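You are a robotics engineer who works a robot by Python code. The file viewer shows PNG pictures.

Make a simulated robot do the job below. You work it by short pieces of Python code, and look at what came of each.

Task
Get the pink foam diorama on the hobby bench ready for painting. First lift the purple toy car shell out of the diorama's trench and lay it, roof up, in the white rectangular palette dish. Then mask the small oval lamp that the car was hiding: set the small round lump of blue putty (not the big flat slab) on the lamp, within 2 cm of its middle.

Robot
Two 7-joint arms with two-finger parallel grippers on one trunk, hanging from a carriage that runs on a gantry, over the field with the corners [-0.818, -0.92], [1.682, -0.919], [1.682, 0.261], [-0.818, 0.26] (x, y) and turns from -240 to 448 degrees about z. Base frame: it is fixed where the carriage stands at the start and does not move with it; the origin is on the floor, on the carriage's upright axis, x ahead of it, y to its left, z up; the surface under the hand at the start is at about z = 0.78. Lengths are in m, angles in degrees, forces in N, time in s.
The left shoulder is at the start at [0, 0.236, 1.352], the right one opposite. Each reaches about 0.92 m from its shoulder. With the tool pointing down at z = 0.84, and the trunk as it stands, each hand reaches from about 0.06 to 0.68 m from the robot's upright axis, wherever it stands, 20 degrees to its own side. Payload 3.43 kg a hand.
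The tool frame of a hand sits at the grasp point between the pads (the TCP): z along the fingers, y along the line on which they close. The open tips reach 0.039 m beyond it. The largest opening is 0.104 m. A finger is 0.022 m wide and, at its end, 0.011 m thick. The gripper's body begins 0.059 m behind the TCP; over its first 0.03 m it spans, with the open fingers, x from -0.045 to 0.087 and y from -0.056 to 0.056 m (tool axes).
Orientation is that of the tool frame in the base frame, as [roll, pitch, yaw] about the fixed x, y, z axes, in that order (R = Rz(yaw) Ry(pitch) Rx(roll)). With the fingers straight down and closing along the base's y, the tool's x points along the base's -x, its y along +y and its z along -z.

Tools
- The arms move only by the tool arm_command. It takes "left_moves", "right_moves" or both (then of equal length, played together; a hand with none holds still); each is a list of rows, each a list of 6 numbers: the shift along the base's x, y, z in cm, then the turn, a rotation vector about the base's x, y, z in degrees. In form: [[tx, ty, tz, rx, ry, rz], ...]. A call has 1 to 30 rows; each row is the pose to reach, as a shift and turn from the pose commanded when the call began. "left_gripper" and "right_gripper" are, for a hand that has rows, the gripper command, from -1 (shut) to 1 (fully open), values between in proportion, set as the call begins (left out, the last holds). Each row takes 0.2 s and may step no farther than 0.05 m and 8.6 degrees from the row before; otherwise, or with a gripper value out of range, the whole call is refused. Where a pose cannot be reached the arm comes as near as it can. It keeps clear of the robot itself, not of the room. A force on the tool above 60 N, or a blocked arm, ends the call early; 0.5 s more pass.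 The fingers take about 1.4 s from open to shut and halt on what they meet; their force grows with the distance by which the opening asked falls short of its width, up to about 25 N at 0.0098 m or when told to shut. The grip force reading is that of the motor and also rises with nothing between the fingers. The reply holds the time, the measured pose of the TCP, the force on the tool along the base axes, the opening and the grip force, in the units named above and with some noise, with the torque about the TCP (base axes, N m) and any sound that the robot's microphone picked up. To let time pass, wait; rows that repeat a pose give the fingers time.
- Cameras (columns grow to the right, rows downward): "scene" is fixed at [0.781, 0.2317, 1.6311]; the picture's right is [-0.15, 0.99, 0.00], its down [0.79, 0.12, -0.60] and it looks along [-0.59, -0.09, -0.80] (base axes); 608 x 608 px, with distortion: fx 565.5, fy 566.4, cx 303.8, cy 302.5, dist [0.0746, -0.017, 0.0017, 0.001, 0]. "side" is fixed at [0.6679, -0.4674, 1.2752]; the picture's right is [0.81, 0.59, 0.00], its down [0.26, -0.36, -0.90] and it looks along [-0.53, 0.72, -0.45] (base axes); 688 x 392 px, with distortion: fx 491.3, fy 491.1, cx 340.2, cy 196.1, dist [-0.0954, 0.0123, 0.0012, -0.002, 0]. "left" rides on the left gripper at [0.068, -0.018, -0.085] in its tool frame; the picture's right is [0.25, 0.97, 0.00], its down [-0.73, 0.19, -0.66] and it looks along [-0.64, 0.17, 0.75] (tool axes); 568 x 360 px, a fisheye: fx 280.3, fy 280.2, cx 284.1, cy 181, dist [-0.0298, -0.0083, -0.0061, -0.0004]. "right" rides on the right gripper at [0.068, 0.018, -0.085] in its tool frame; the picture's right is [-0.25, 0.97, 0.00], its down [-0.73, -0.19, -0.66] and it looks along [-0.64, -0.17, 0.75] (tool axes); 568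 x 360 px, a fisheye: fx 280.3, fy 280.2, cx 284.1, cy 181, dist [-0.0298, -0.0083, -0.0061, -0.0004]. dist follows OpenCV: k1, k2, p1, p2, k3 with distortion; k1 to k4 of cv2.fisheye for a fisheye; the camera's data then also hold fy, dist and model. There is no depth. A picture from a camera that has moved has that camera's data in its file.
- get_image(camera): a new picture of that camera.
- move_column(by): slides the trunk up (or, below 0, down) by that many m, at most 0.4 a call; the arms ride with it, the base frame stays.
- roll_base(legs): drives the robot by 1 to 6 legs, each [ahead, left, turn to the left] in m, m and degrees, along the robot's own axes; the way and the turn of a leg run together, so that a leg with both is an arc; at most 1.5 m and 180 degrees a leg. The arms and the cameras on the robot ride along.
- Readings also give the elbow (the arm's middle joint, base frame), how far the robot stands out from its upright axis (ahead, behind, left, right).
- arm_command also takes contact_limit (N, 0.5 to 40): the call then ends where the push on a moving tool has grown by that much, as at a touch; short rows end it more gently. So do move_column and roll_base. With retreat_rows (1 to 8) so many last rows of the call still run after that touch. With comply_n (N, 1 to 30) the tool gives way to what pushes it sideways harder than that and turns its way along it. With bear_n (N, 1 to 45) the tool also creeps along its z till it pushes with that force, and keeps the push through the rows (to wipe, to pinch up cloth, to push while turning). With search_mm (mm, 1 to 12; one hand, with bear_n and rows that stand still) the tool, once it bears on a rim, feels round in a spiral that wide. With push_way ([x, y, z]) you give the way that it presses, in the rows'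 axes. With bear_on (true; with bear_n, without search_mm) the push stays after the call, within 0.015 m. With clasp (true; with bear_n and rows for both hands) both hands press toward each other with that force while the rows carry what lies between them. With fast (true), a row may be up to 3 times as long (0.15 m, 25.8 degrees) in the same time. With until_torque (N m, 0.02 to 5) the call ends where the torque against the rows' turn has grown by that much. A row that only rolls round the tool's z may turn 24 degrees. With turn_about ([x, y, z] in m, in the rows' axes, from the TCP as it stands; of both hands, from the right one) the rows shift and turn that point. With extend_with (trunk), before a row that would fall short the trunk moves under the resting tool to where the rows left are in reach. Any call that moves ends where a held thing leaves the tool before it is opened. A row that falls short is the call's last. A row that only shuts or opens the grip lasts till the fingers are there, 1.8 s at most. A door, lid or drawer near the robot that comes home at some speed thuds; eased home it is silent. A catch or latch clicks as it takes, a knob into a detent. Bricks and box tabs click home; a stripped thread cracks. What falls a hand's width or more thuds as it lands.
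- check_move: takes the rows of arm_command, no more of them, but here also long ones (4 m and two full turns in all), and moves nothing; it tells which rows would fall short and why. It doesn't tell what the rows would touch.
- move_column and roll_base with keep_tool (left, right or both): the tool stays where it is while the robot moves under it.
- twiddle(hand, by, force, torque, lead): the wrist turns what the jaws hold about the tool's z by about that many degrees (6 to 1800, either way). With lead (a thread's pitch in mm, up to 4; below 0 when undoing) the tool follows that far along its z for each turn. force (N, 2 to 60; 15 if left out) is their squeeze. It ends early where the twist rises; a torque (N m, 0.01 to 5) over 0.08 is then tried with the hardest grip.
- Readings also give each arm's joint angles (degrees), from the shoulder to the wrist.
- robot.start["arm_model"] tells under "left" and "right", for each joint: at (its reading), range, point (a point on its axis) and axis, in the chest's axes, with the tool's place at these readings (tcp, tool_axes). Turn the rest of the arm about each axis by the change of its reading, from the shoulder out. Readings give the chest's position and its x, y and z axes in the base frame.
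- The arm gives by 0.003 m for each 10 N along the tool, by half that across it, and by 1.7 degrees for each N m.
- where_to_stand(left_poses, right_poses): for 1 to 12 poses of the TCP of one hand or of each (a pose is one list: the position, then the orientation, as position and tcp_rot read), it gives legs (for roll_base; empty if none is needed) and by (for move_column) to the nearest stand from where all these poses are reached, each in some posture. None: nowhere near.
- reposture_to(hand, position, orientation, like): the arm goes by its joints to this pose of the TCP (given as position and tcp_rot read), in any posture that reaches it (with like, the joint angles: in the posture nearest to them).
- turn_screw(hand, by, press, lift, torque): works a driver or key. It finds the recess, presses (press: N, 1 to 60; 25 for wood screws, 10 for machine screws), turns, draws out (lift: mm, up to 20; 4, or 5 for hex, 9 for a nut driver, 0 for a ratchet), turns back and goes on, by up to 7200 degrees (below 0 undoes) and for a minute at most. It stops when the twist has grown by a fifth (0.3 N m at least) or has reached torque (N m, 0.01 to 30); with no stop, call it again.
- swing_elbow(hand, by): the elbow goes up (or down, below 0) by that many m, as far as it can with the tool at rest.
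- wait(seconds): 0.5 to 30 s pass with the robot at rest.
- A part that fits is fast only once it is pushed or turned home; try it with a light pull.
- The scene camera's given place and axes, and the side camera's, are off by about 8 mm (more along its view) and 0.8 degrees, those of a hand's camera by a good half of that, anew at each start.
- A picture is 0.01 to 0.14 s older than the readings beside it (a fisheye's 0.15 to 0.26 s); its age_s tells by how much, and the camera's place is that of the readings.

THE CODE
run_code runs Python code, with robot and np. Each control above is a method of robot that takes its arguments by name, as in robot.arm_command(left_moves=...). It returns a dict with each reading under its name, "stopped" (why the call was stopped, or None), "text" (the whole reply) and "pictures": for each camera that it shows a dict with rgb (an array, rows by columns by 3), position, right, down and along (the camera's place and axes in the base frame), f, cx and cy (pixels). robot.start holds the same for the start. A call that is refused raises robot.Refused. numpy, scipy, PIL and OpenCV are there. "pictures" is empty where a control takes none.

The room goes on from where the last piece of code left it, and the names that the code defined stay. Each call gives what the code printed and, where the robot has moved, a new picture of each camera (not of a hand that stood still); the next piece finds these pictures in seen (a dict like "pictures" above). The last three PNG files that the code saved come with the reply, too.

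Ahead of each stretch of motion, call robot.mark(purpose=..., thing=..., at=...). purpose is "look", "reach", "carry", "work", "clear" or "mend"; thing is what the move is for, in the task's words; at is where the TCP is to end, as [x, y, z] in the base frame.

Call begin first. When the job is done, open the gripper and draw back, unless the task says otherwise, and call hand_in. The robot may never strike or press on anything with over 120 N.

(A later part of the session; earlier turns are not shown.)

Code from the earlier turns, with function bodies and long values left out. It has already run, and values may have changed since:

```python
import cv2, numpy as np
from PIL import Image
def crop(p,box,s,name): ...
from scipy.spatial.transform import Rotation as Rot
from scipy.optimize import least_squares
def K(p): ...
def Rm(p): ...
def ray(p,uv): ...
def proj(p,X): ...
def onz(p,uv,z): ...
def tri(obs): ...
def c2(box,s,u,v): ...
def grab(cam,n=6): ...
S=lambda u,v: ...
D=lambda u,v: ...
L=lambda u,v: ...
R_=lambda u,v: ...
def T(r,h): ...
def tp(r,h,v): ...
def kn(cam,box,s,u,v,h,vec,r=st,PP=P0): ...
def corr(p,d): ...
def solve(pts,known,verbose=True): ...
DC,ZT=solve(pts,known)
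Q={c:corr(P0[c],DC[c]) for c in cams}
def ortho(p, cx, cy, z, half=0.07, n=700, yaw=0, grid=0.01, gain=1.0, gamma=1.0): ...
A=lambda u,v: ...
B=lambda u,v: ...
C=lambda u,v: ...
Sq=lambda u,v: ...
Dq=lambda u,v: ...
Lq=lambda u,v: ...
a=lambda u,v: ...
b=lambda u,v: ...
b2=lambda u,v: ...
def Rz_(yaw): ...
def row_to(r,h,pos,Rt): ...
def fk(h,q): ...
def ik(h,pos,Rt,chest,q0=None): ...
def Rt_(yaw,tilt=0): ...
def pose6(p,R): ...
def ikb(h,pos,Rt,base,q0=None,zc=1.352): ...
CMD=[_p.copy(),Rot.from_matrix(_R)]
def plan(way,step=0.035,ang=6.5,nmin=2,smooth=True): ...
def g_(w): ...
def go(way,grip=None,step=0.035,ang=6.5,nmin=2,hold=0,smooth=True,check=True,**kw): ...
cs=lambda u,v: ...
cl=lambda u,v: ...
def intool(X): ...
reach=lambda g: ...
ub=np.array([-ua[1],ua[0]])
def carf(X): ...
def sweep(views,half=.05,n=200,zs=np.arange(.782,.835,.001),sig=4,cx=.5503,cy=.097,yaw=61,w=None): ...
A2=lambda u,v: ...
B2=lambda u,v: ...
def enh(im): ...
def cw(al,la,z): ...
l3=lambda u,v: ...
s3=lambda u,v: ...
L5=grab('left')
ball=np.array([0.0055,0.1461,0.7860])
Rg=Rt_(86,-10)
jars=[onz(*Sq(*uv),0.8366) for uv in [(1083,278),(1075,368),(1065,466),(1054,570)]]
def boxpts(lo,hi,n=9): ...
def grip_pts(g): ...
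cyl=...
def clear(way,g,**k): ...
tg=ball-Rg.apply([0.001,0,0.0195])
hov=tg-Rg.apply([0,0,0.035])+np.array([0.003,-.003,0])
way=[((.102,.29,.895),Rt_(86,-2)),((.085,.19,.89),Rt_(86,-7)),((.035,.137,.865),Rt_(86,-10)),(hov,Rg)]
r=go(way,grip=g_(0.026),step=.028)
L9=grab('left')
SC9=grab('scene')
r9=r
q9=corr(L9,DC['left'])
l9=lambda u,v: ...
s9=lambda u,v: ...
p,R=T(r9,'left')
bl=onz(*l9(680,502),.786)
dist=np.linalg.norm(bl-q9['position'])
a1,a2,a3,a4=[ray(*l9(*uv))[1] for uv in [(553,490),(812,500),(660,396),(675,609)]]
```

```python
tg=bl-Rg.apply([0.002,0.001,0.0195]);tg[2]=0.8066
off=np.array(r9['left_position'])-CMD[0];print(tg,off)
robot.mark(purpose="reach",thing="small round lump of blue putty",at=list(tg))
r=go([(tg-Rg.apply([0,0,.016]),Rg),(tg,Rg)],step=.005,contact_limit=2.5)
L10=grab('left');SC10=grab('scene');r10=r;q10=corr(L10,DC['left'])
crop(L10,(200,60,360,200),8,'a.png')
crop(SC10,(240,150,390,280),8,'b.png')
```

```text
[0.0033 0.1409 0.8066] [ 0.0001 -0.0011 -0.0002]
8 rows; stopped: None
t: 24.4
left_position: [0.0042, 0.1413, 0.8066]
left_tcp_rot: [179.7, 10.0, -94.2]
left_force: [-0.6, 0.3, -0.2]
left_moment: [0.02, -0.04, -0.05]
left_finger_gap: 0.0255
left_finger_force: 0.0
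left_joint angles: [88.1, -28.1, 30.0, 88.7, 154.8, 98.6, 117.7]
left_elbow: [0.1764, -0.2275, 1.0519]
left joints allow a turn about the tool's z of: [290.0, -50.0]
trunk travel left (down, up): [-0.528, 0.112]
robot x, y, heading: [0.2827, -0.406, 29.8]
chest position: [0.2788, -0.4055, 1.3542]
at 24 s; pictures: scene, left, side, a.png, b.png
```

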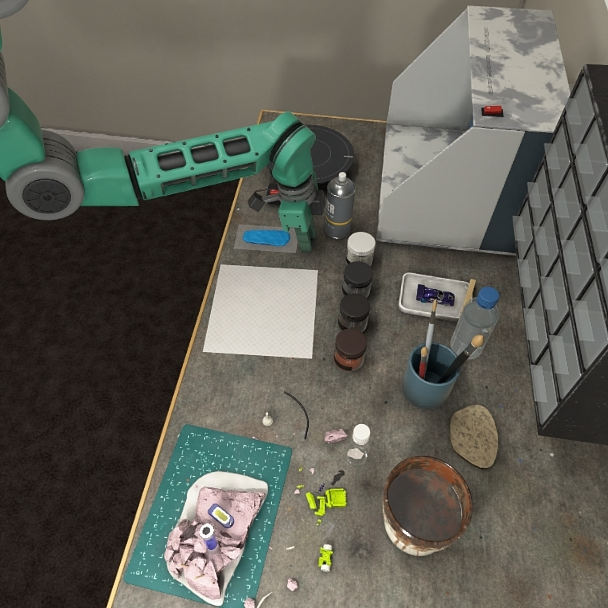

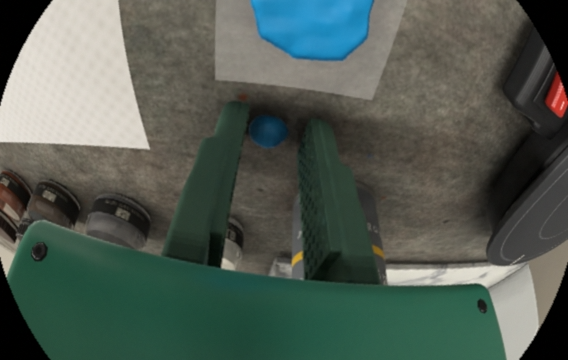

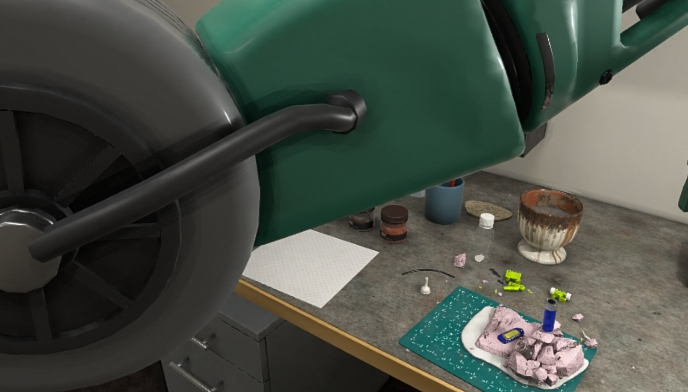

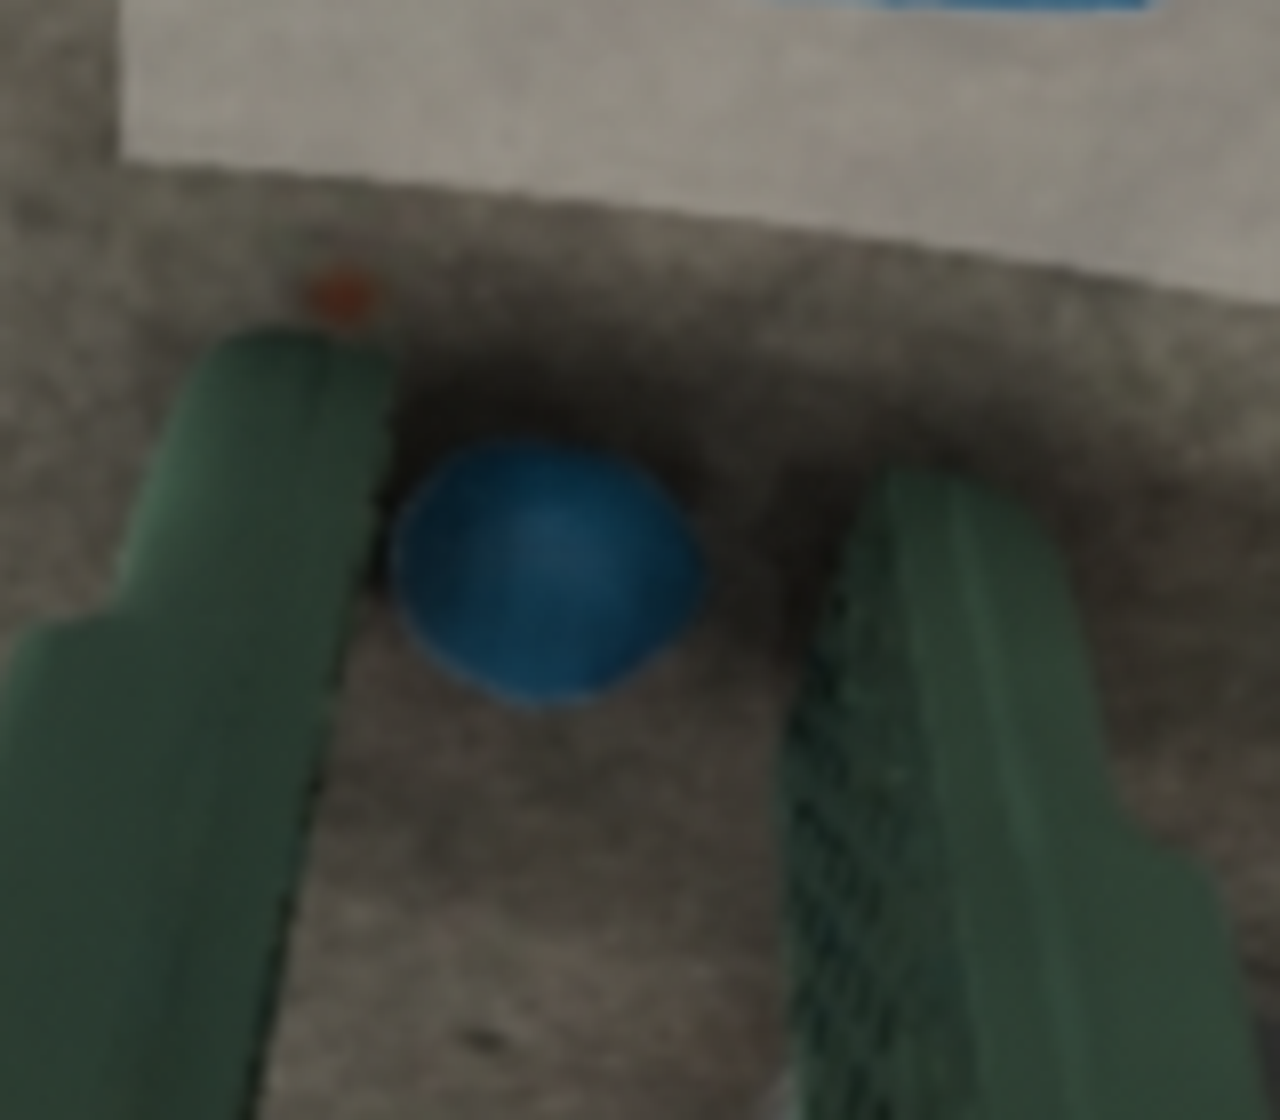

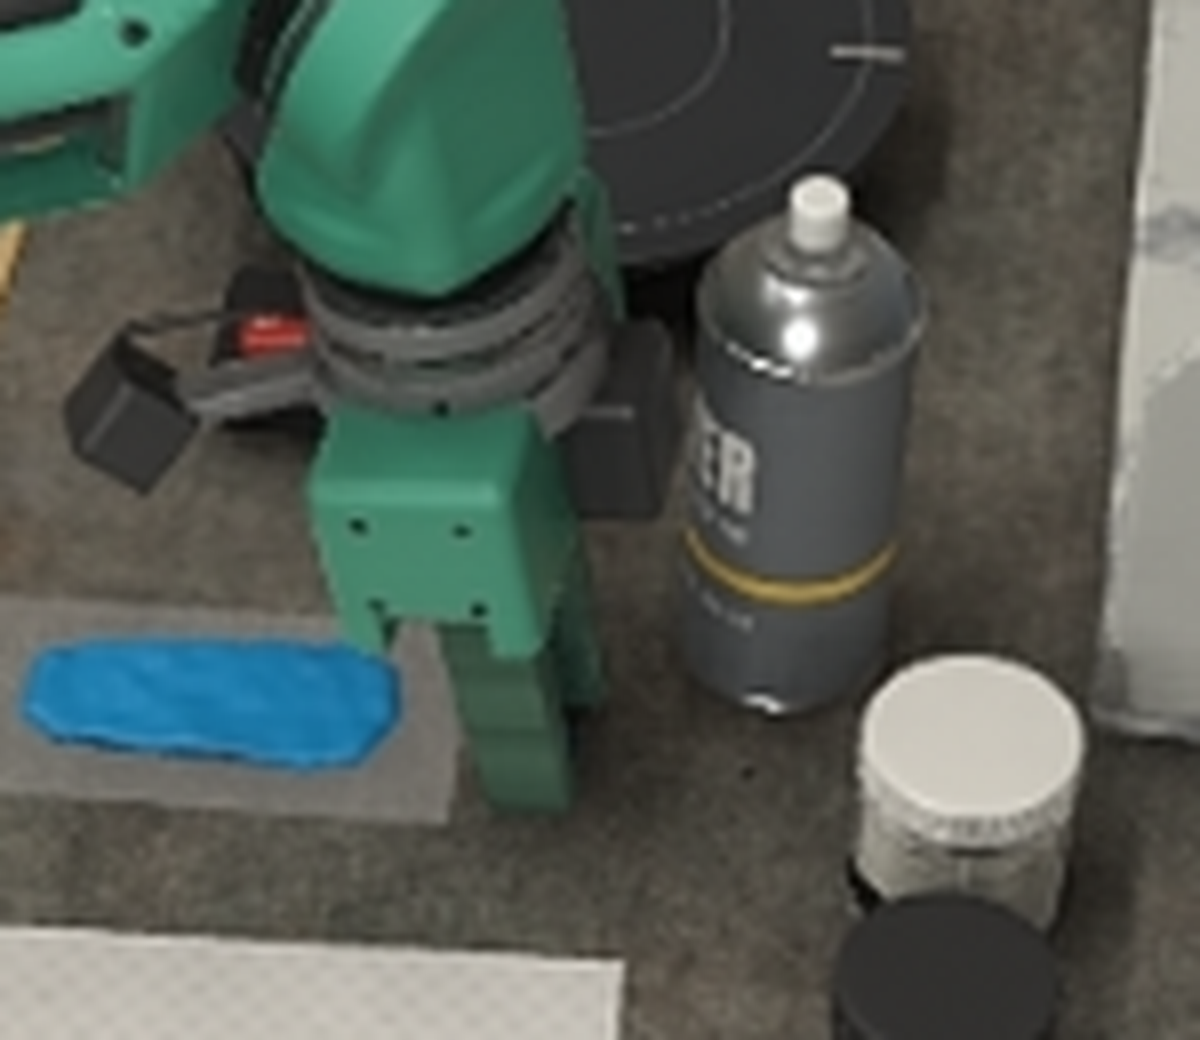

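```python
l10=lambda u,v:(q10,c2((200,60),8,u,v))
p,R=T(r10,'left')
for nm,ob in [('ball',[l9(680,502),l10(547,573)]),('red',[l9(523,274),l10(340,297)]),('dark',[l9(597,938),l10(485,1040)]),('sheet',[l9(355,157),l10(121,158)]),('paper',[(q9,(180.5,119.5)),(q10,(149,149))]),('sheet2',[(q9,(368.5,76)),(q10,(373,99))])]:
    X,e=tri(ob);print(nm,X,e,R.T@(X-p))
a1,a2=[ray(*l10(*uv))[1] for uv in [(391,560),(708,578)]];b1,b2=[ray(*l9(*uv))[1] for uv in [(553,490),(812,500)]]
print('angular sizes',np.arccos(a1@a2),np.arccos(b1@b2))
for z in (.782,.784,.786,.788):
    X=onz(*l10(547,573),z);print(z,R.T@(X-p),np.linalg.norm(X-q10['position'])*np.arccos(a1@a2),np.linalg.norm(X-q9['position'])*np.arccos(b1@b2))
for nm,ob in [('-',l10(395,352)),('+',l10(880,468))]:
    o,d=ray(*ob);o2=R.T@(o-p);d2=R.T@d;t=(.011-o2[0])/d2[0];print(nm,o+d*t)
```

```text
ball [0.0055 0.1334 0.7976] [array([-3.7, -2. ]), array([4.8, 2.6])] [ 0.0092 -0.0019  0.0075]
red [0.0167 0.1146 0.8045] [array([-2.8, -2.6]), array([3.8, 3.5])] [ 0.0257 -0.0144 -0.0025]
dark [0.0035 0.1848 0.7871] [array([-2.9, -1.2]), array([3.5, 1.4])] [-0.0393  0.0038  0.0268]
sheet [0.0257 0.1071 0.8078] [array([-1.7, -2.4]), array([2.4, 3.3])] [ 0.0318 -0.0239 -0.007 ]
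paper [0.0607 0.1567 0.7943] [array([-1.5, -1.7]), array([1.8, 2. ])] [-0.017  -0.0553  0.0152]
sheet2 [-0.0412  0.1239  0.77  ] [array([-4. ,  0.7]), array([ 4.9, -0.9])] [0.0267 0.0438 0.0327]
angular sizes 0.14107249709061 0.1143267654088143
0.782 [-0.0007 -0.0024  0.0251] 0.018090950409543678 0.01835907852869485
0.784 [ 0.0007 -0.0026  0.0228] 0.017715912000788914 0.0180568588417092
0.786 [ 0.0021 -0.0028  0.0205] 0.017340873592034154 0.01775469773076952
0.788 [ 0.0034 -0.003   0.0183] 0.016965835183279387 0.017452598238300396
- [0.017  0.1339 0.7796]
+ [-0.0102  0.1357  0.7807]
at 24 s; pictures: none, as the robot has not moved
```

```python
Wp=[onz(*s9(485,793),.78),onz(*s9(747,772),.78),onz(*s9(447,824),.7802),onz(*s9(624,962),.7805),onz(*c2 and (Q['scene'],c2((220,170),6,474,352)),.7802),np.array([0.2692,0.1875,0.7805])]
U9=[l9(523,274)[1],l9(597,938)[1],l9(355,157)[1],(180.5,119.5),(368.5,76),(12.5,120.5)]
U10=[l10(340,297)[1],l10(485,1040)[1],l10(121,158)[1],(149,149),(373,99),None]
def pnp(q,Wp,U):
    def f(d):
        qq=corr(q,d);return np.r_[np.concatenate([(proj(qq,X)[0]-u)/np.hypot(.7,.0008*280/np.linalg.norm(X-q['position'])) for X,u in zip(Wp,U) if u is not None]),d[:3]/.005,d[3:]/np.radians(.4)]
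    s=least_squares(f,np.zeros(6),x_scale=.001);return corr(q,s.x),s
for q,U,tips,g in [(q9,U9,[l9(395,513)[1],l9(880,628)[1]],.0255),(q10,U10,[l10(395,352)[1],l10(880,468)[1]],.0255)]:
    qq,s=pnp(q,Wp,U);print(qq['position']-q['position'],np.degrees(s.x[3:]),np.round(s.fun,1))
print(seen['left']['position'],L10['position'])
```

```text
[0.003  0.0021 0.0018] [0.0465 0.1659 0.0285] [-0.4 -0.1  1.2  0.   0.2 -0.5 -0.2  0.1 -0.9  0.7 -0.4 -0.1 -0.7  0.5  0.   0.1  0.4  0.1]
[-0.0012  0.0013  0.0014] [ 0.0684 -0.0215 -0.0079] [-0.3 -0.   0.8  0.2  0.3 -0.5 -0.4  0.  -0.5  0.4  0.2  0.4  0.   0.2 -0.1 -0. ]
[0.0172 0.0591 0.8785] [0.0172 0.0591 0.8785]
at 24 s; pictures: none, as the robot has not moved
```

```python
r=go([(CMD[0]+np.array([0.0028,-0.0003,-0.0010]),Rg)],grip=g_(0.012),nmin=1,step=.01,hold=4,smooth=False)
L11=grab('left');r11=r
crop(L11,(200,60,360,200),8,'a.png')
```

```text
5 rows; stopped: None
t: 25.5
left_position: [0.0057, 0.1408, 0.8057]
left_tcp_rot: [179.7, 10.0, -94.2]
left_force: [0.7, -0.2, -0.4]
left_mean force: [0.09, -0.19, 0.48]
left_moment: [0.01, 0.0, 0.02]
left_finger_gap: 0.0122
left_finger_force: 1.3
left_joint angles: [87.8, -28.3, 29.9, 88.9, 154.9, 98.3, 118.0]
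left_elbow: [0.1799, -0.2323, 1.0496]
left joints allow a turn about the tool's z of: [290.0, -50.0]
trunk travel left (down, up): [-0.528, 0.112]
robot x, y, heading: [0.2827, -0.406, 29.8]
chest position: [0.2788, -0.4055, 1.3541]
at 26 s; pictures: scene, left, side, a.png
```

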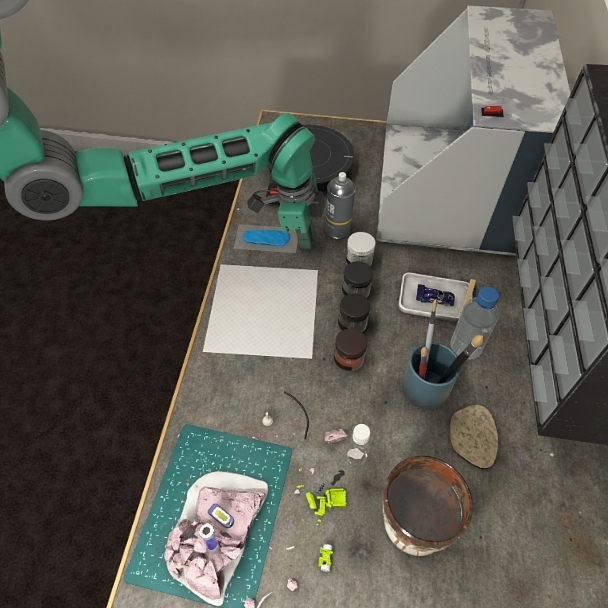

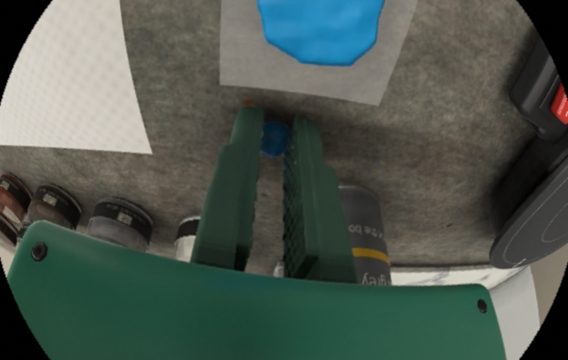

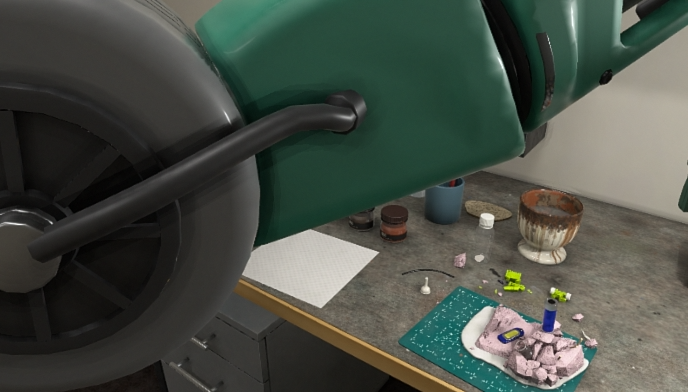

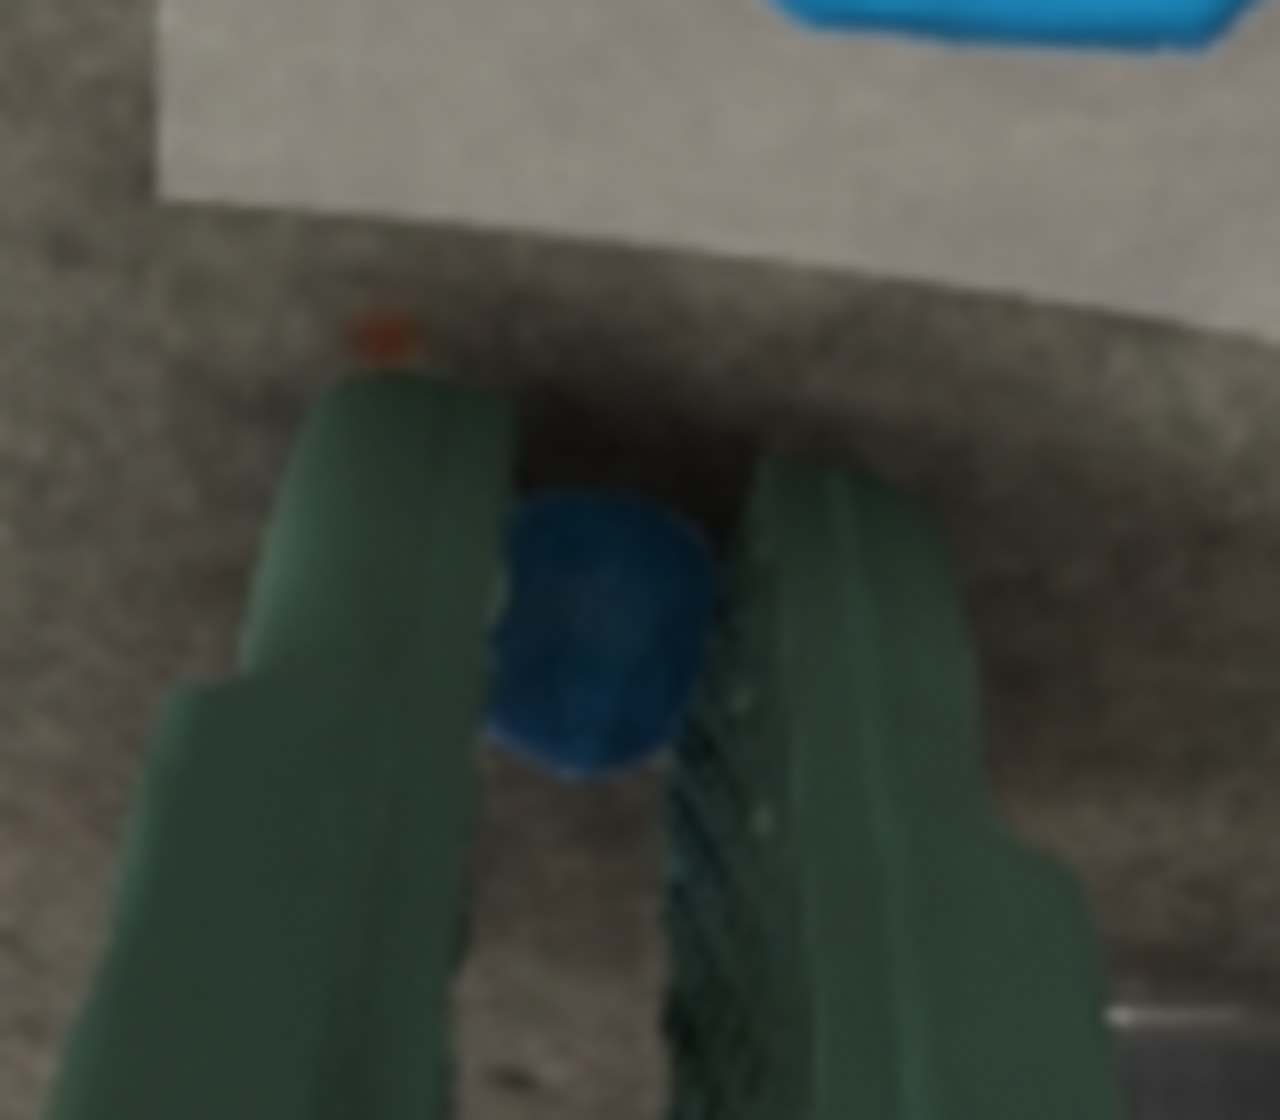

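```python
robot.mark(purpose="carry",thing="small round lump of blue putty",at=[0.551,0.096,0.826])
p0=CMD[0].copy()
way=[(p0-Rg.apply([0,0,.02]),Rg),(p0+np.array([.022,-.016,.06]),Rg)]
print(clear(way,.012))
r=go(way,step=.014)
L12=grab('left');r12=r;SC12=grab('scene');S12=grab('side')
crop(L12,(200,60,360,200),8,'a.png')
Image.fromarray(np.hstack([ortho(p,.5503,.097,.800,n=640,half=.045,yaw=61,gamma=.8) for p in [corr(SC12,DC['scene']),corr(S12,DC['side']),corr(L5,DC['left'])]])).save('b.png')
crop(SC12,(190,480,260,550),14,'c.png')
```

```text
{'can': np.float64(0.014), 'nozzle': np.float64(0.027), 'brush': np.float64(0.272), 'vial': np.float64(0.36), 'tube': np.float64(0.502), 'neck': np.float64(0.493), 'jar0': np.float64(0.063), 'jar1': np.float64(0.091), 'jar2': np.float64(0.136), 'jar3': np.float64(0.195)}
6 rows; stopped: None
t: 27.2
left_position: [0.0278, 0.1255, 0.8676]
left_tcp_rot: [179.7, 10.0, -94.1]
left_force: [0.3, 0.3, 0.1]
left_moment: [0.03, -0.02, -0.01]
left_finger_gap: 0.0117
left_finger_force: 0.5
left_joint angles: [85.6, -35.8, 34.9, 99.0, 149.8, 108.4, 116.2]
left_elbow: [0.1861, -0.253, 1.0608]
left joints allow a turn about the tool's z of: [290.0, -50.0]
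trunk travel left (down, up): [-0.528, 0.112]
robot x, y, heading: [0.2827, -0.406, 29.8]
chest position: [0.2788, -0.4055, 1.3541]
at 27 s; pictures: scene, left, side, a.png, b.png, c.png
```

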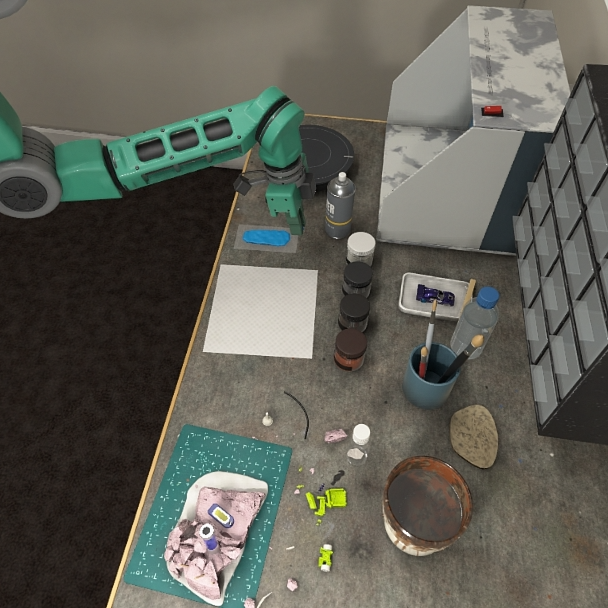

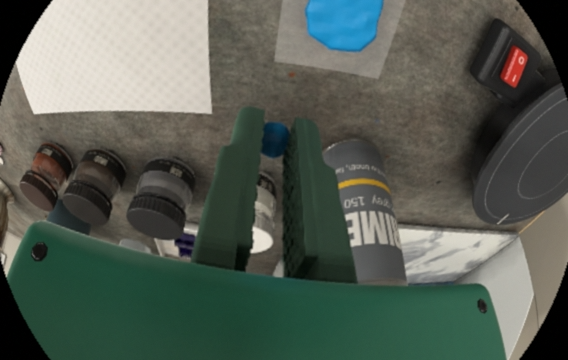

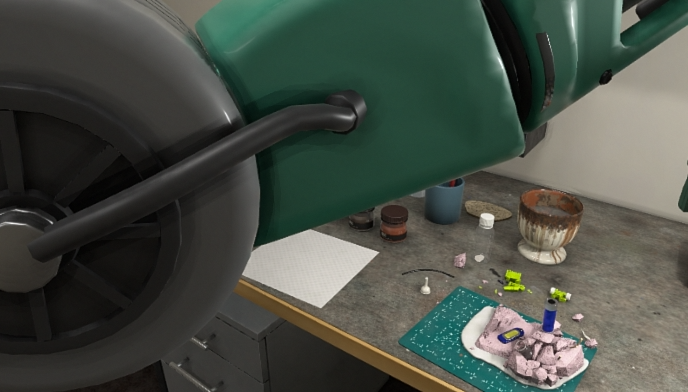

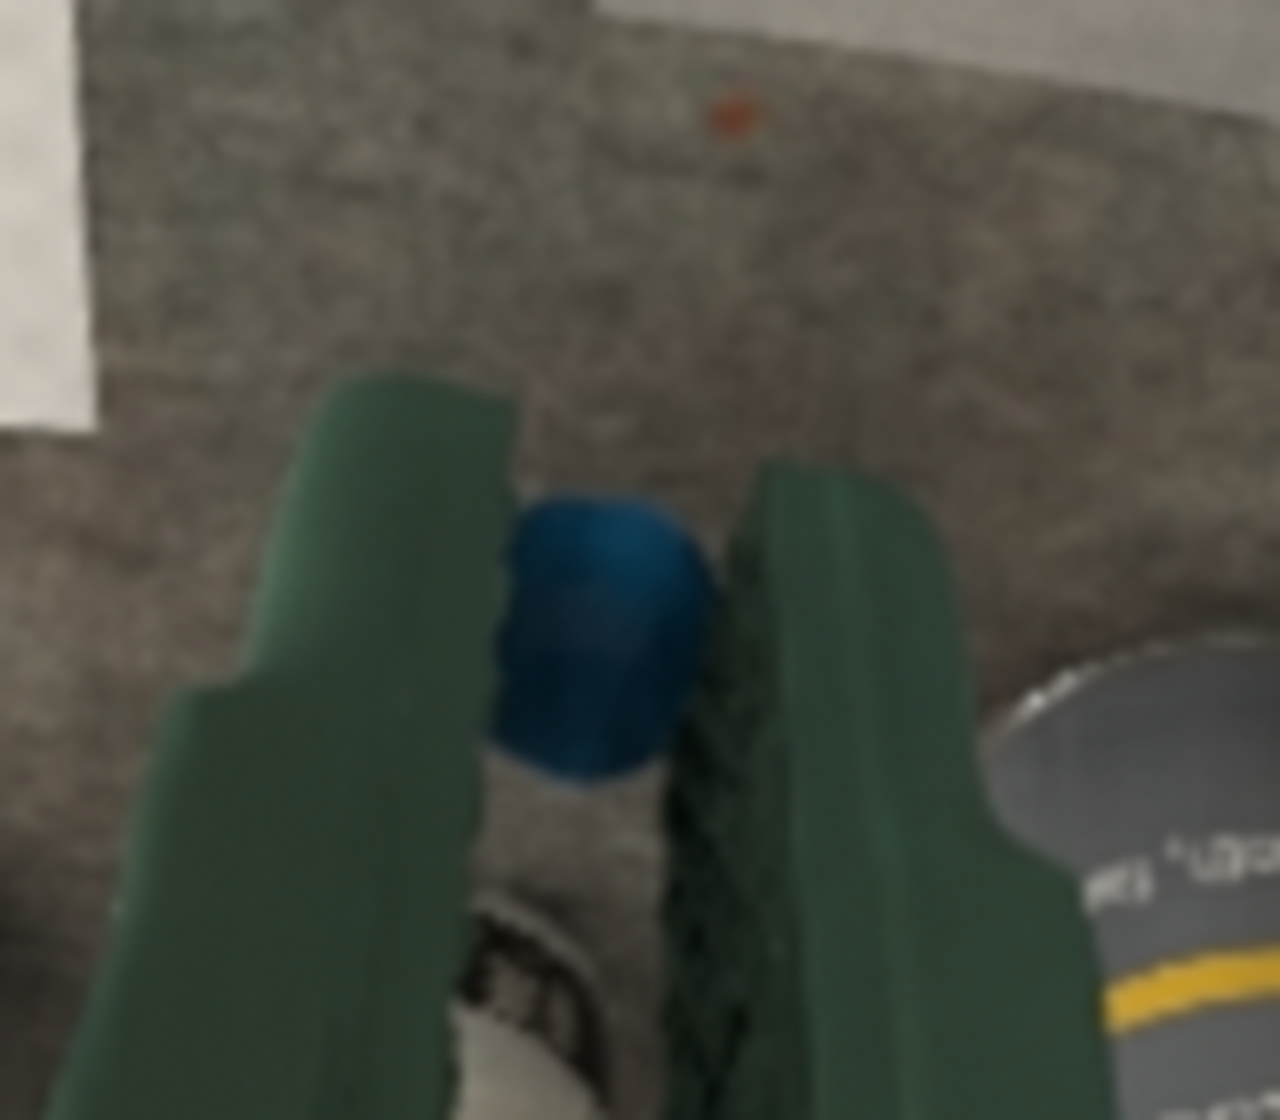

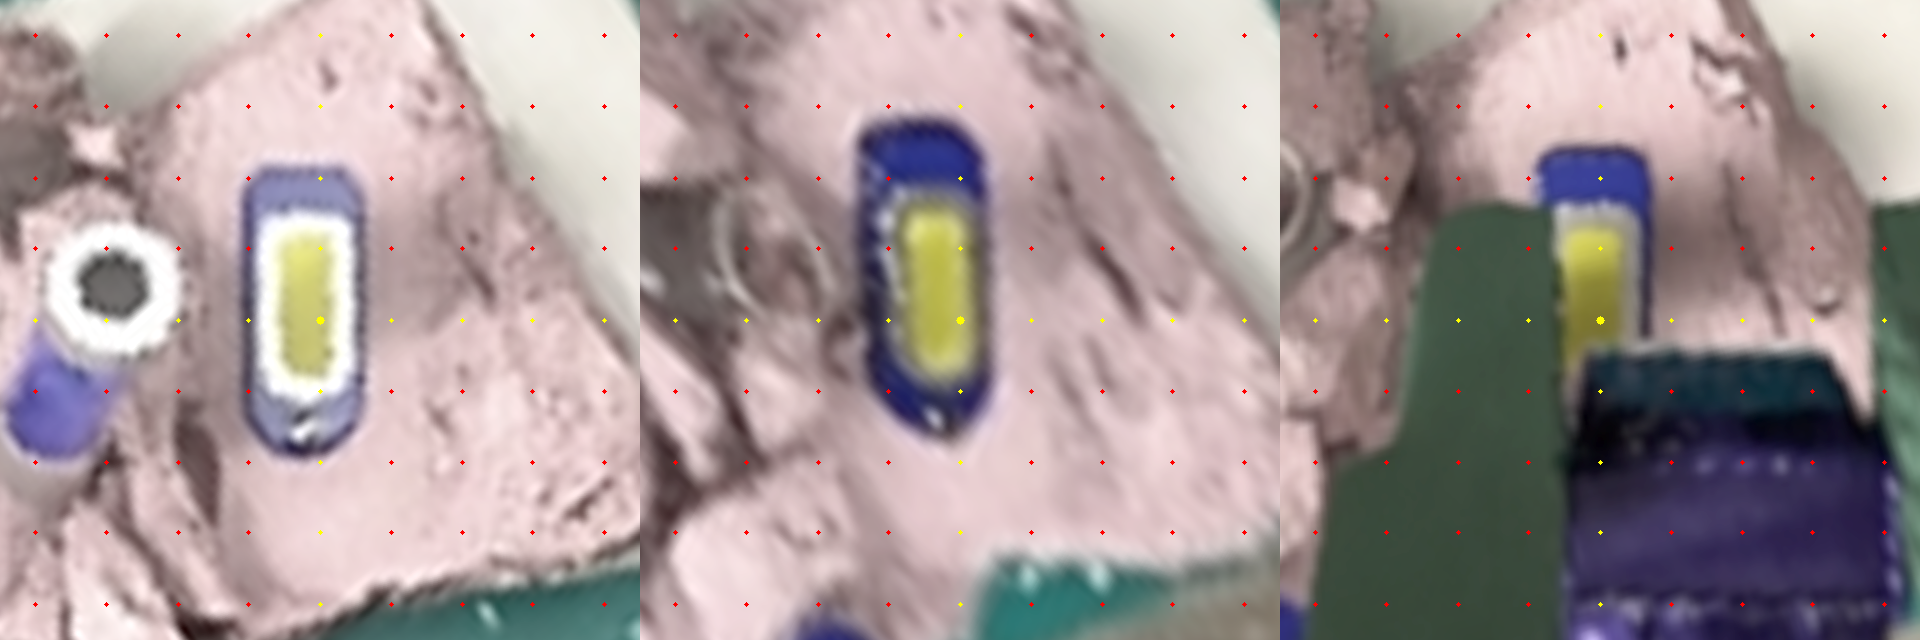

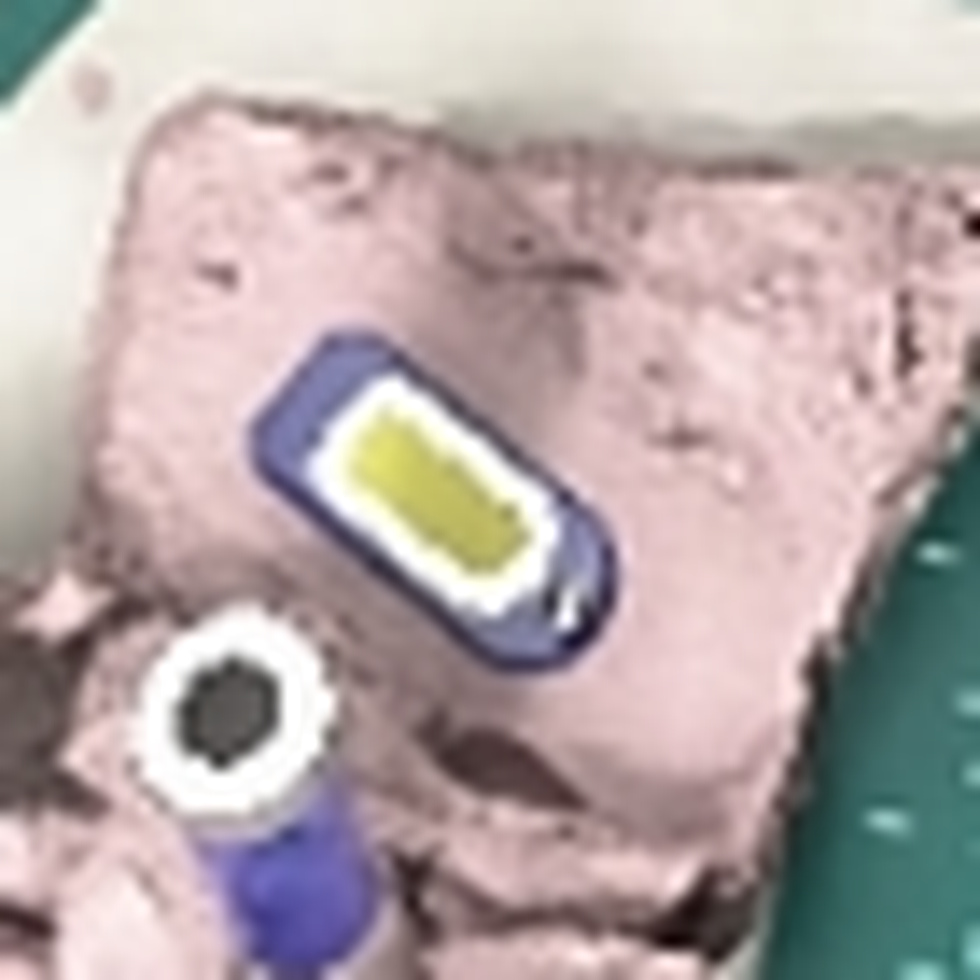

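```python
for i in range(3):
    g=robot.get_image(camera='left');print({k:g[k] for k in g if k in('t','left_finger_gap','left_finger_force')})
def ycen(p,near):
    u=proj(p,near)[0];im=p['rgb'].astype(float);yy,xx=np.mgrid[:im.shape[0],:im.shape[1]]
    w=np.clip(np.minimum(im[...,0],im[...,1])-im[...,2]-25,0,None)*(np.hypot(xx-u[0],yy-u[1])<12)
    return (w*xx).sum()/w.sum(),(w*yy).sum()/w.sum()
qs,qd=corr(SC12,DC['scene']),corr(S12,DC['side'])
lamp,e=tri([(qs,ycen(qs,cw(-.002,-.002,.8))),(qd,ycen(qd,cw(-.002,-.002,.8)))]);print(lamp,carf(lamp),e)
p,R=T(r12,'left');o,d=ray(corr(L12,DC['left']),c2((200,60),8,600,640));o=R.T@(o-p);d=R.T@d
for z in (.016,.018,.020): print('lump in tool',o+d*(z-o[2])/d[2])
bt=np.array([0.0015,0.0,0.0195])
for yaw in (-29,0,20,61):
    Rp=Rt_(yaw,-10);tp_=lamp+np.array([0,0,.0065])-Rp.apply(bt)
    hv=tp_+np.array([0,0,.03])+np.r_[ub*.003,0]
    way=[((.20,.115,.895),Rt_(86+(yaw-86)*.4,-10)),((.42,.115,.90),Rt_(86+(yaw-86)*.88,-10)),((.515,.105,.885),Rp),(hv,Rp)]
    c=clear(way+[(tp_,Rp)],.022);print(yaw,tp_,{k:float(c[k]) for k in('tube','neck','vial','jar3')},robot.check_move(left_moves=plan(way+[(tp_,Rp)]))['text'])
```

```text
{}
{}
{}
[0.5502 0.0933 0.7983] [-0.0033 -0.0017  0.7983] [array([-0.,  0.]), array([-0., -0.])]
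lump in tool [0.0032 0.0007 0.016 ]
lump in tool [0.0019 0.0009 0.018 ]
lump in tool [0.0007 0.0012 0.02  ]
-29 [0.5485 0.0942 0.8243] {'tube': 0.013, 'neck': 0.02, 'vial': 0.114, 'jar3': 0.085} every row is in reach
0 [0.5483 0.0933 0.8243] {'tube': 0.013, 'neck': 0.009, 'vial': 0.113, 'jar3': 0.085} every row is in reach
20 [0.5484 0.0927 0.8243] {'tube': 0.013, 'neck': 0.011, 'vial': 0.112, 'jar3': 0.087} every row is in reach
61 [0.5493 0.0917 0.8243] {'tube': 0.002, 'neck': 0.011, 'vial': 0.119, 'jar3': 0.093} every row is in reach
at 27 s; pictures: scene, side
```

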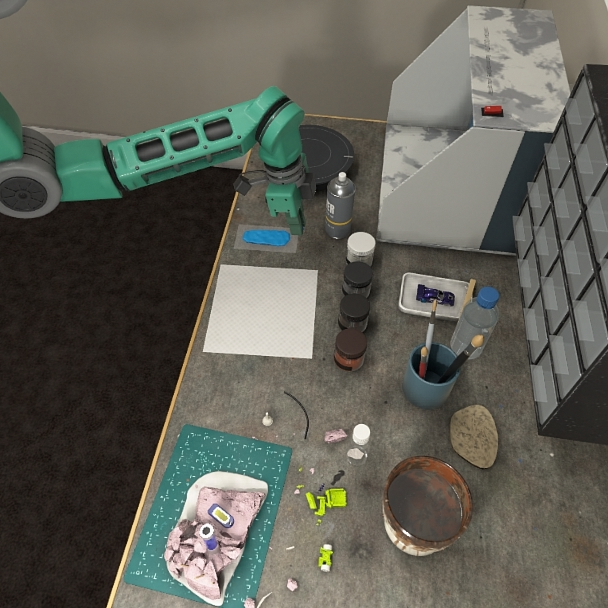

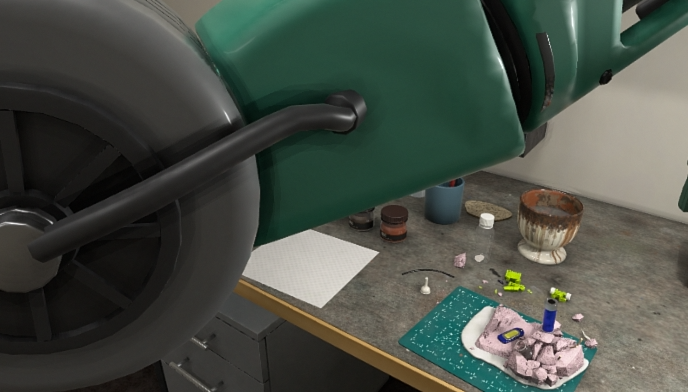

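```python
yaw=-29;Rp=Rt_(yaw,-10);tp_=lamp+np.array([0,0,.0065])-Rp.apply(bt)
hv=tp_+np.array([0,0,.025])+np.r_[ub*.002,0]
robot.mark(purpose="carry",thing="small round lump of blue putty",at=list(tp_))
way=[((.20,.115,.885),Rt_(86+(yaw-86)*.38,-10)),((.42,.115,.89),Rt_(86+(yaw-86)*.86,-10)),((.515,.105,.878),Rp),(hv,Rp)]
print({k:float(v) for k,v in clear(way,.012).items()})
r=go(way,step=.033,ang=6.8)
L13=grab('left');r13=r;S13=grab('side');SC13=grab('scene');q13=corr(L13,DC['left'])
crop(L13,(190,30,370,190),7,'a.png')
Image.fromarray((255*(S13['rgb']/255.)**.7).astype(np.uint8)).crop((460,270,580,370)).resize((1200,1000),Image.LANCZOS).save('c.png')
print(proj(q13,lamp))
```

```text
{'can': 0.038, 'nozzle': 0.052, 'brush': 0.18, 'vial': 0.108, 'tube': 0.017, 'neck': 0.023, 'jar0': 0.083, 'jar1': 0.085, 'jar2': 0.086, 'jar3': 0.086}
22 rows; stopped: None
t: 32.0
left_position: [0.5472, 0.0948, 0.8484]
left_tcp_rot: [179.7, 10.2, 150.9]
left_force: [-0.1, -0.2, -0.3]
left_moment: [-0.04, -0.01, 0.04]
left_finger_gap: 0.0117
left_finger_force: 0.1
left_joint angles: [12.1, -5.0, 31.8, 67.7, 153.6, 110.6, 73.8]
left_elbow: [0.2304, -0.1408, 1.0678]
left joints allow a turn about the tool's z of: [250.0, -100.0]
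trunk travel left (down, up): [-0.528, 0.112]
robot x, y, heading: [0.2827, -0.406, 29.8]
chest position: [0.2777, -0.405, 1.3577]
[[274.4203  95.783 ]]
at 32 s; pictures: scene, left, side, a.png, c.png
```

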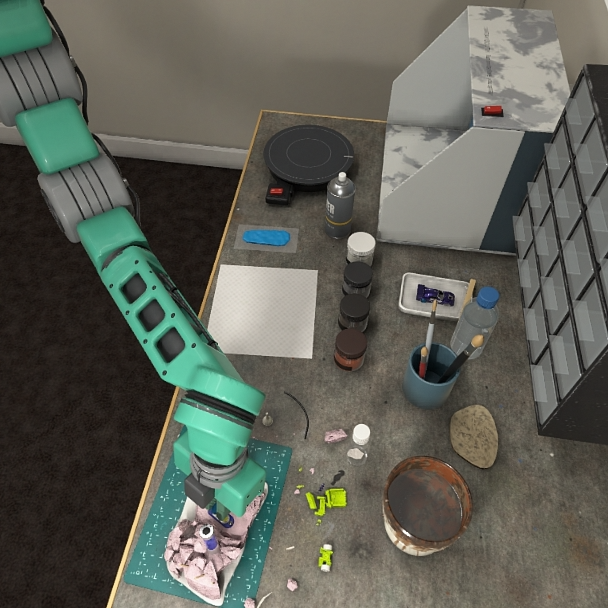

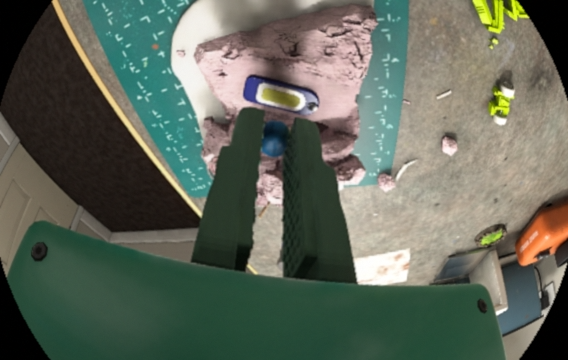

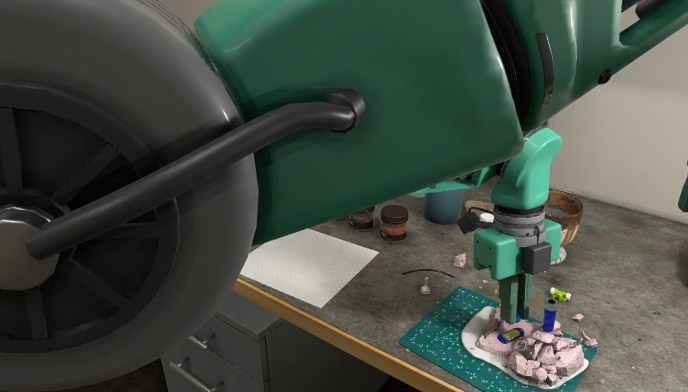

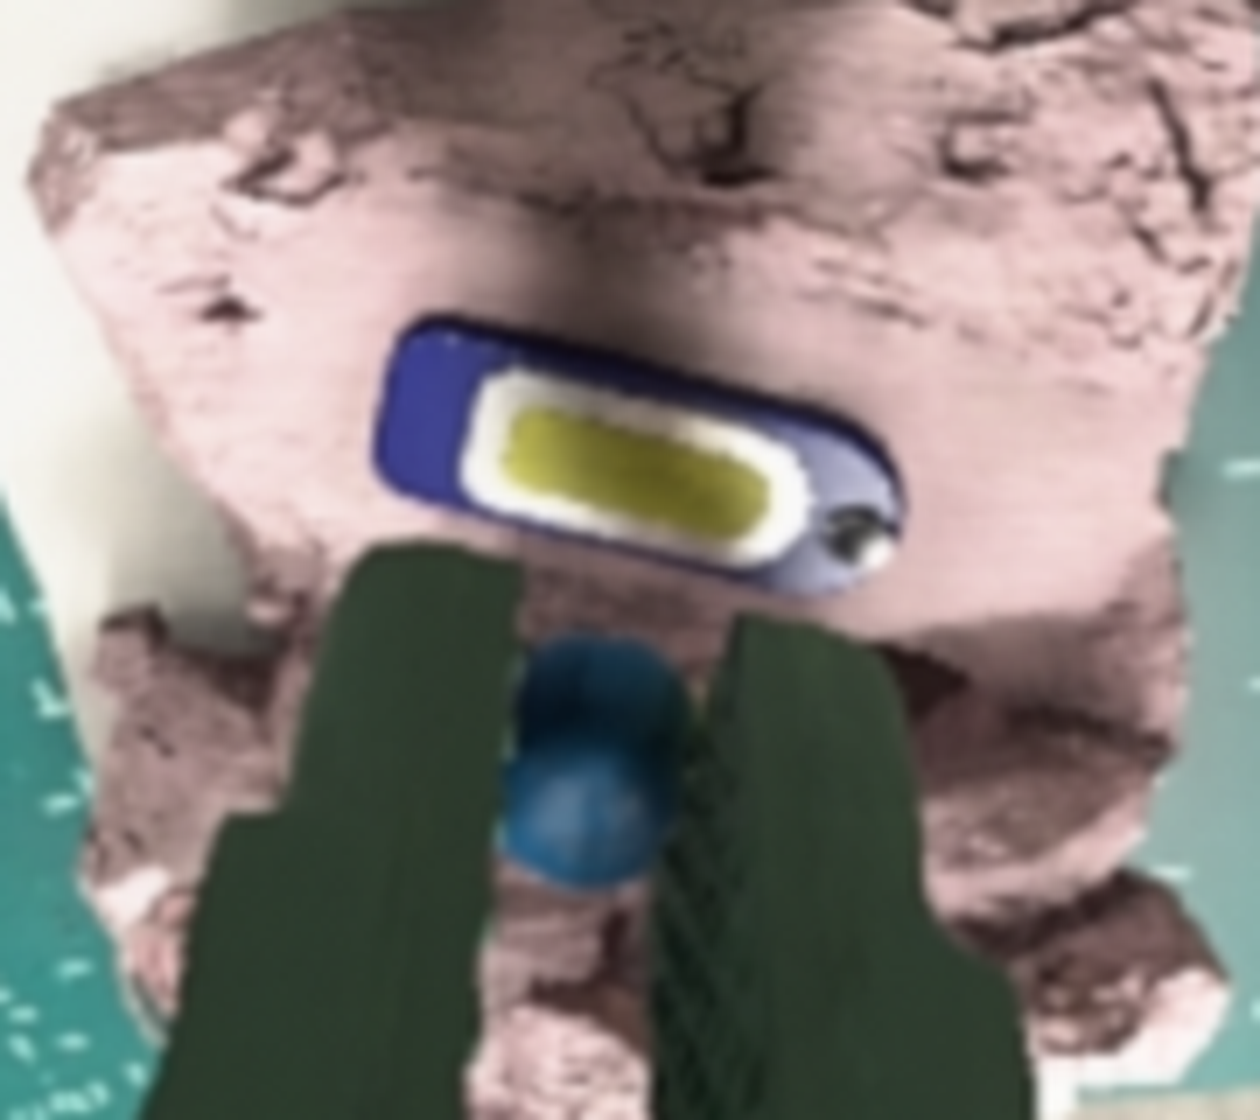

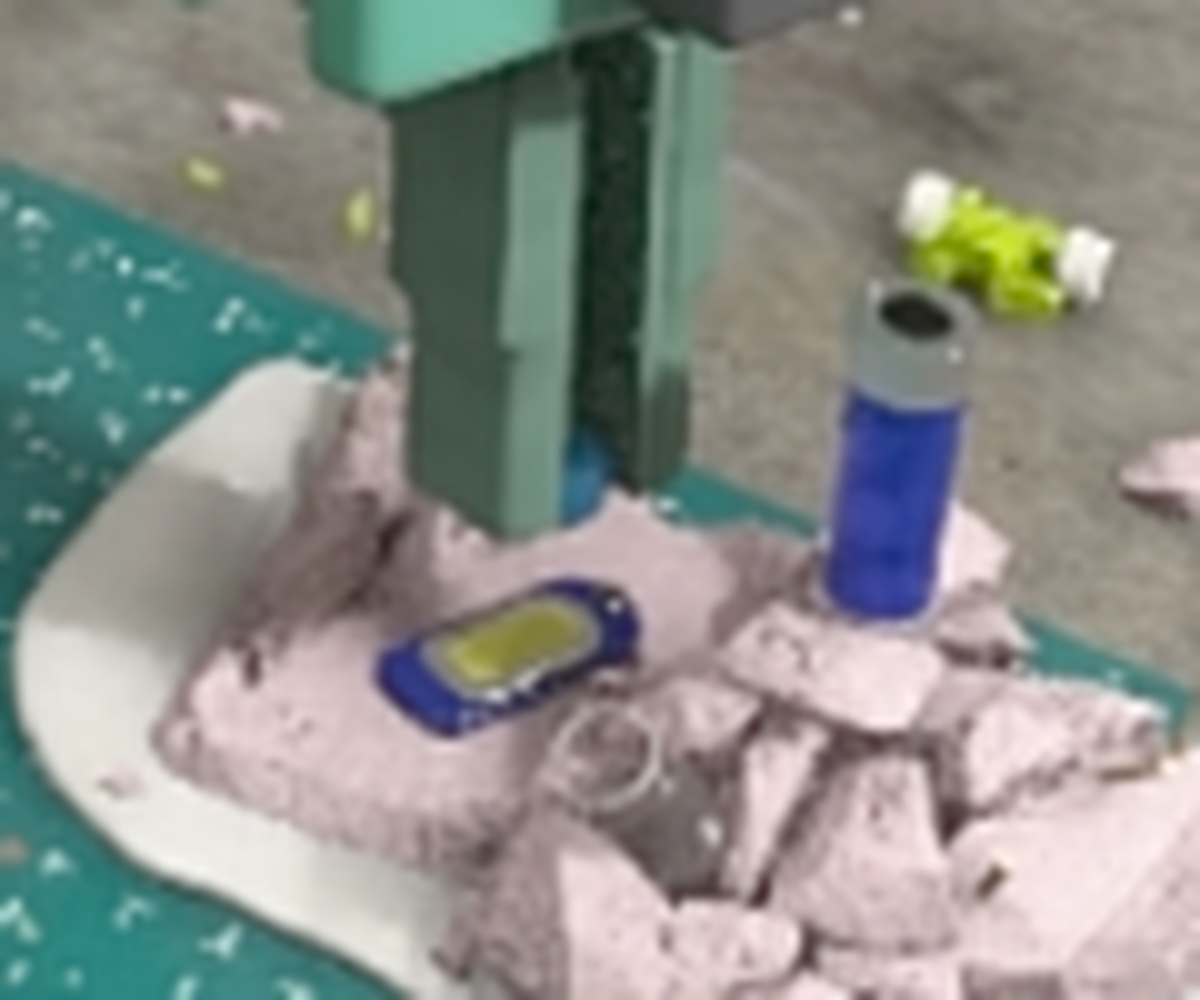

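```python
l13=lambda u,v:(q13,c2((190,30),7,u,v)); s13=lambda u,v:(Q['side'],c2((460,270),10,u,v))
lh=onz(*l13(635,474),lamp[2]);print('lamp by hand cam',lh,carf(lh))
X,e=tri([l13(635,474),s13(513,645)]);print('lamp tri',carf(X),e)
p,R=T(r13,'left');o,d=ray(*l13(603,762));o2=R.T@(o-p);d2=R.T@d
for z in (.017,.019,.021): 
    Y=o+d*(z-o2[2])/d2[2];print('lump',carf(Y),(proj(Q['side'],Y)[0]-[460,270]+.5)*10)
Y,e=tri([l13(603,762),s13(563,475)]);print('lump tri',carf(Y),e)
for nm,y in(('a',-1),('b',1)):
    for x in (-1,1): print(nm,x,carf(tp(r13,'left',(x*.011,y*.0058,reach(.0117)))),(proj(Q['side'],tp(r13,'left',(x*.011,y*.0058,reach(.0117))))[0]-[460,270]+.5)*10)
print(CMD[0],p)
```

```text
lamp by hand cam [0.5519 0.0961 0.7983] [-0.0001 -0.0018  0.7983]
lamp tri [-0.001  -0.0016  0.7973] [array([-1.6, -1.8]), array([ 0.9, -0.2])]
lump [-0.0007 -0.0012  0.8316] [563.4273 451.5837]
lump [-0.0004 -0.0028  0.8299] [570.6005 467.6052]
lump [-0.0001 -0.0044  0.8282] [577.7744 483.6359]
lump tri [-0.0009 -0.003   0.8291] [array([-1. , -1.1]), array([ 0.5, -0.2])]
a -1 [-0.0091 -0.0131  0.8285] [572.0773 538.3945]
a 1 [-0.0091  0.0086  0.8246] [461.8225 467.1459]
b -1 [ 0.0025 -0.0131  0.8286] [636.2508 513.2409]
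b 1 [0.0025 0.0085 0.8247] [525.1639 443.2019]
[0.5468 0.0952 0.8493] [0.5472 0.0948 0.8484]
at 32 s; pictures: none, as the robot has not moved
```

```python
tgt=CMD[0]+np.r_[ub*.001,-.0250]
robot.mark(purpose="carry",thing="small round lump of blue putty",at=list(tgt))
r=go([(tgt,Rp)],step=.004,contact_limit=2.0)
L14=grab('left');r14=r;S14=grab('side');q14=corr(L14,DC['left'])
crop(L14,(190,50,370,210),7,'a.png')
Image.fromarray((255*(S14['rgb']/255.)**.7).astype(np.uint8)).crop((480,295,560,365)).resize((1200,1050),Image.LANCZOS).save('c.png')
```

```text
8 rows; stopped: None
t: 34.1
left_position: [0.5455, 0.0964, 0.8247]
left_tcp_rot: [179.7, 10.2, 150.9]
left_force: [-0.3, -0.7, -0.2]
left_moment: [0.04, 0.01, 0.0]
left_finger_gap: 0.0117
left_finger_force: 0.3
left_joint angles: [12.2, -3.8, 29.2, 65.7, 156.0, 105.9, 75.5]
left_elbow: [0.2293, -0.1413, 1.0659]
left joints allow a turn about the tool's z of: [250.0, -90.0]
trunk travel left (down, up): [-0.528, 0.112]
robot x, y, heading: [0.2827, -0.406, 29.8]
chest position: [0.2777, -0.405, 1.3576]
at 34 s; pictures: scene, left, side, a.png, c.png
```

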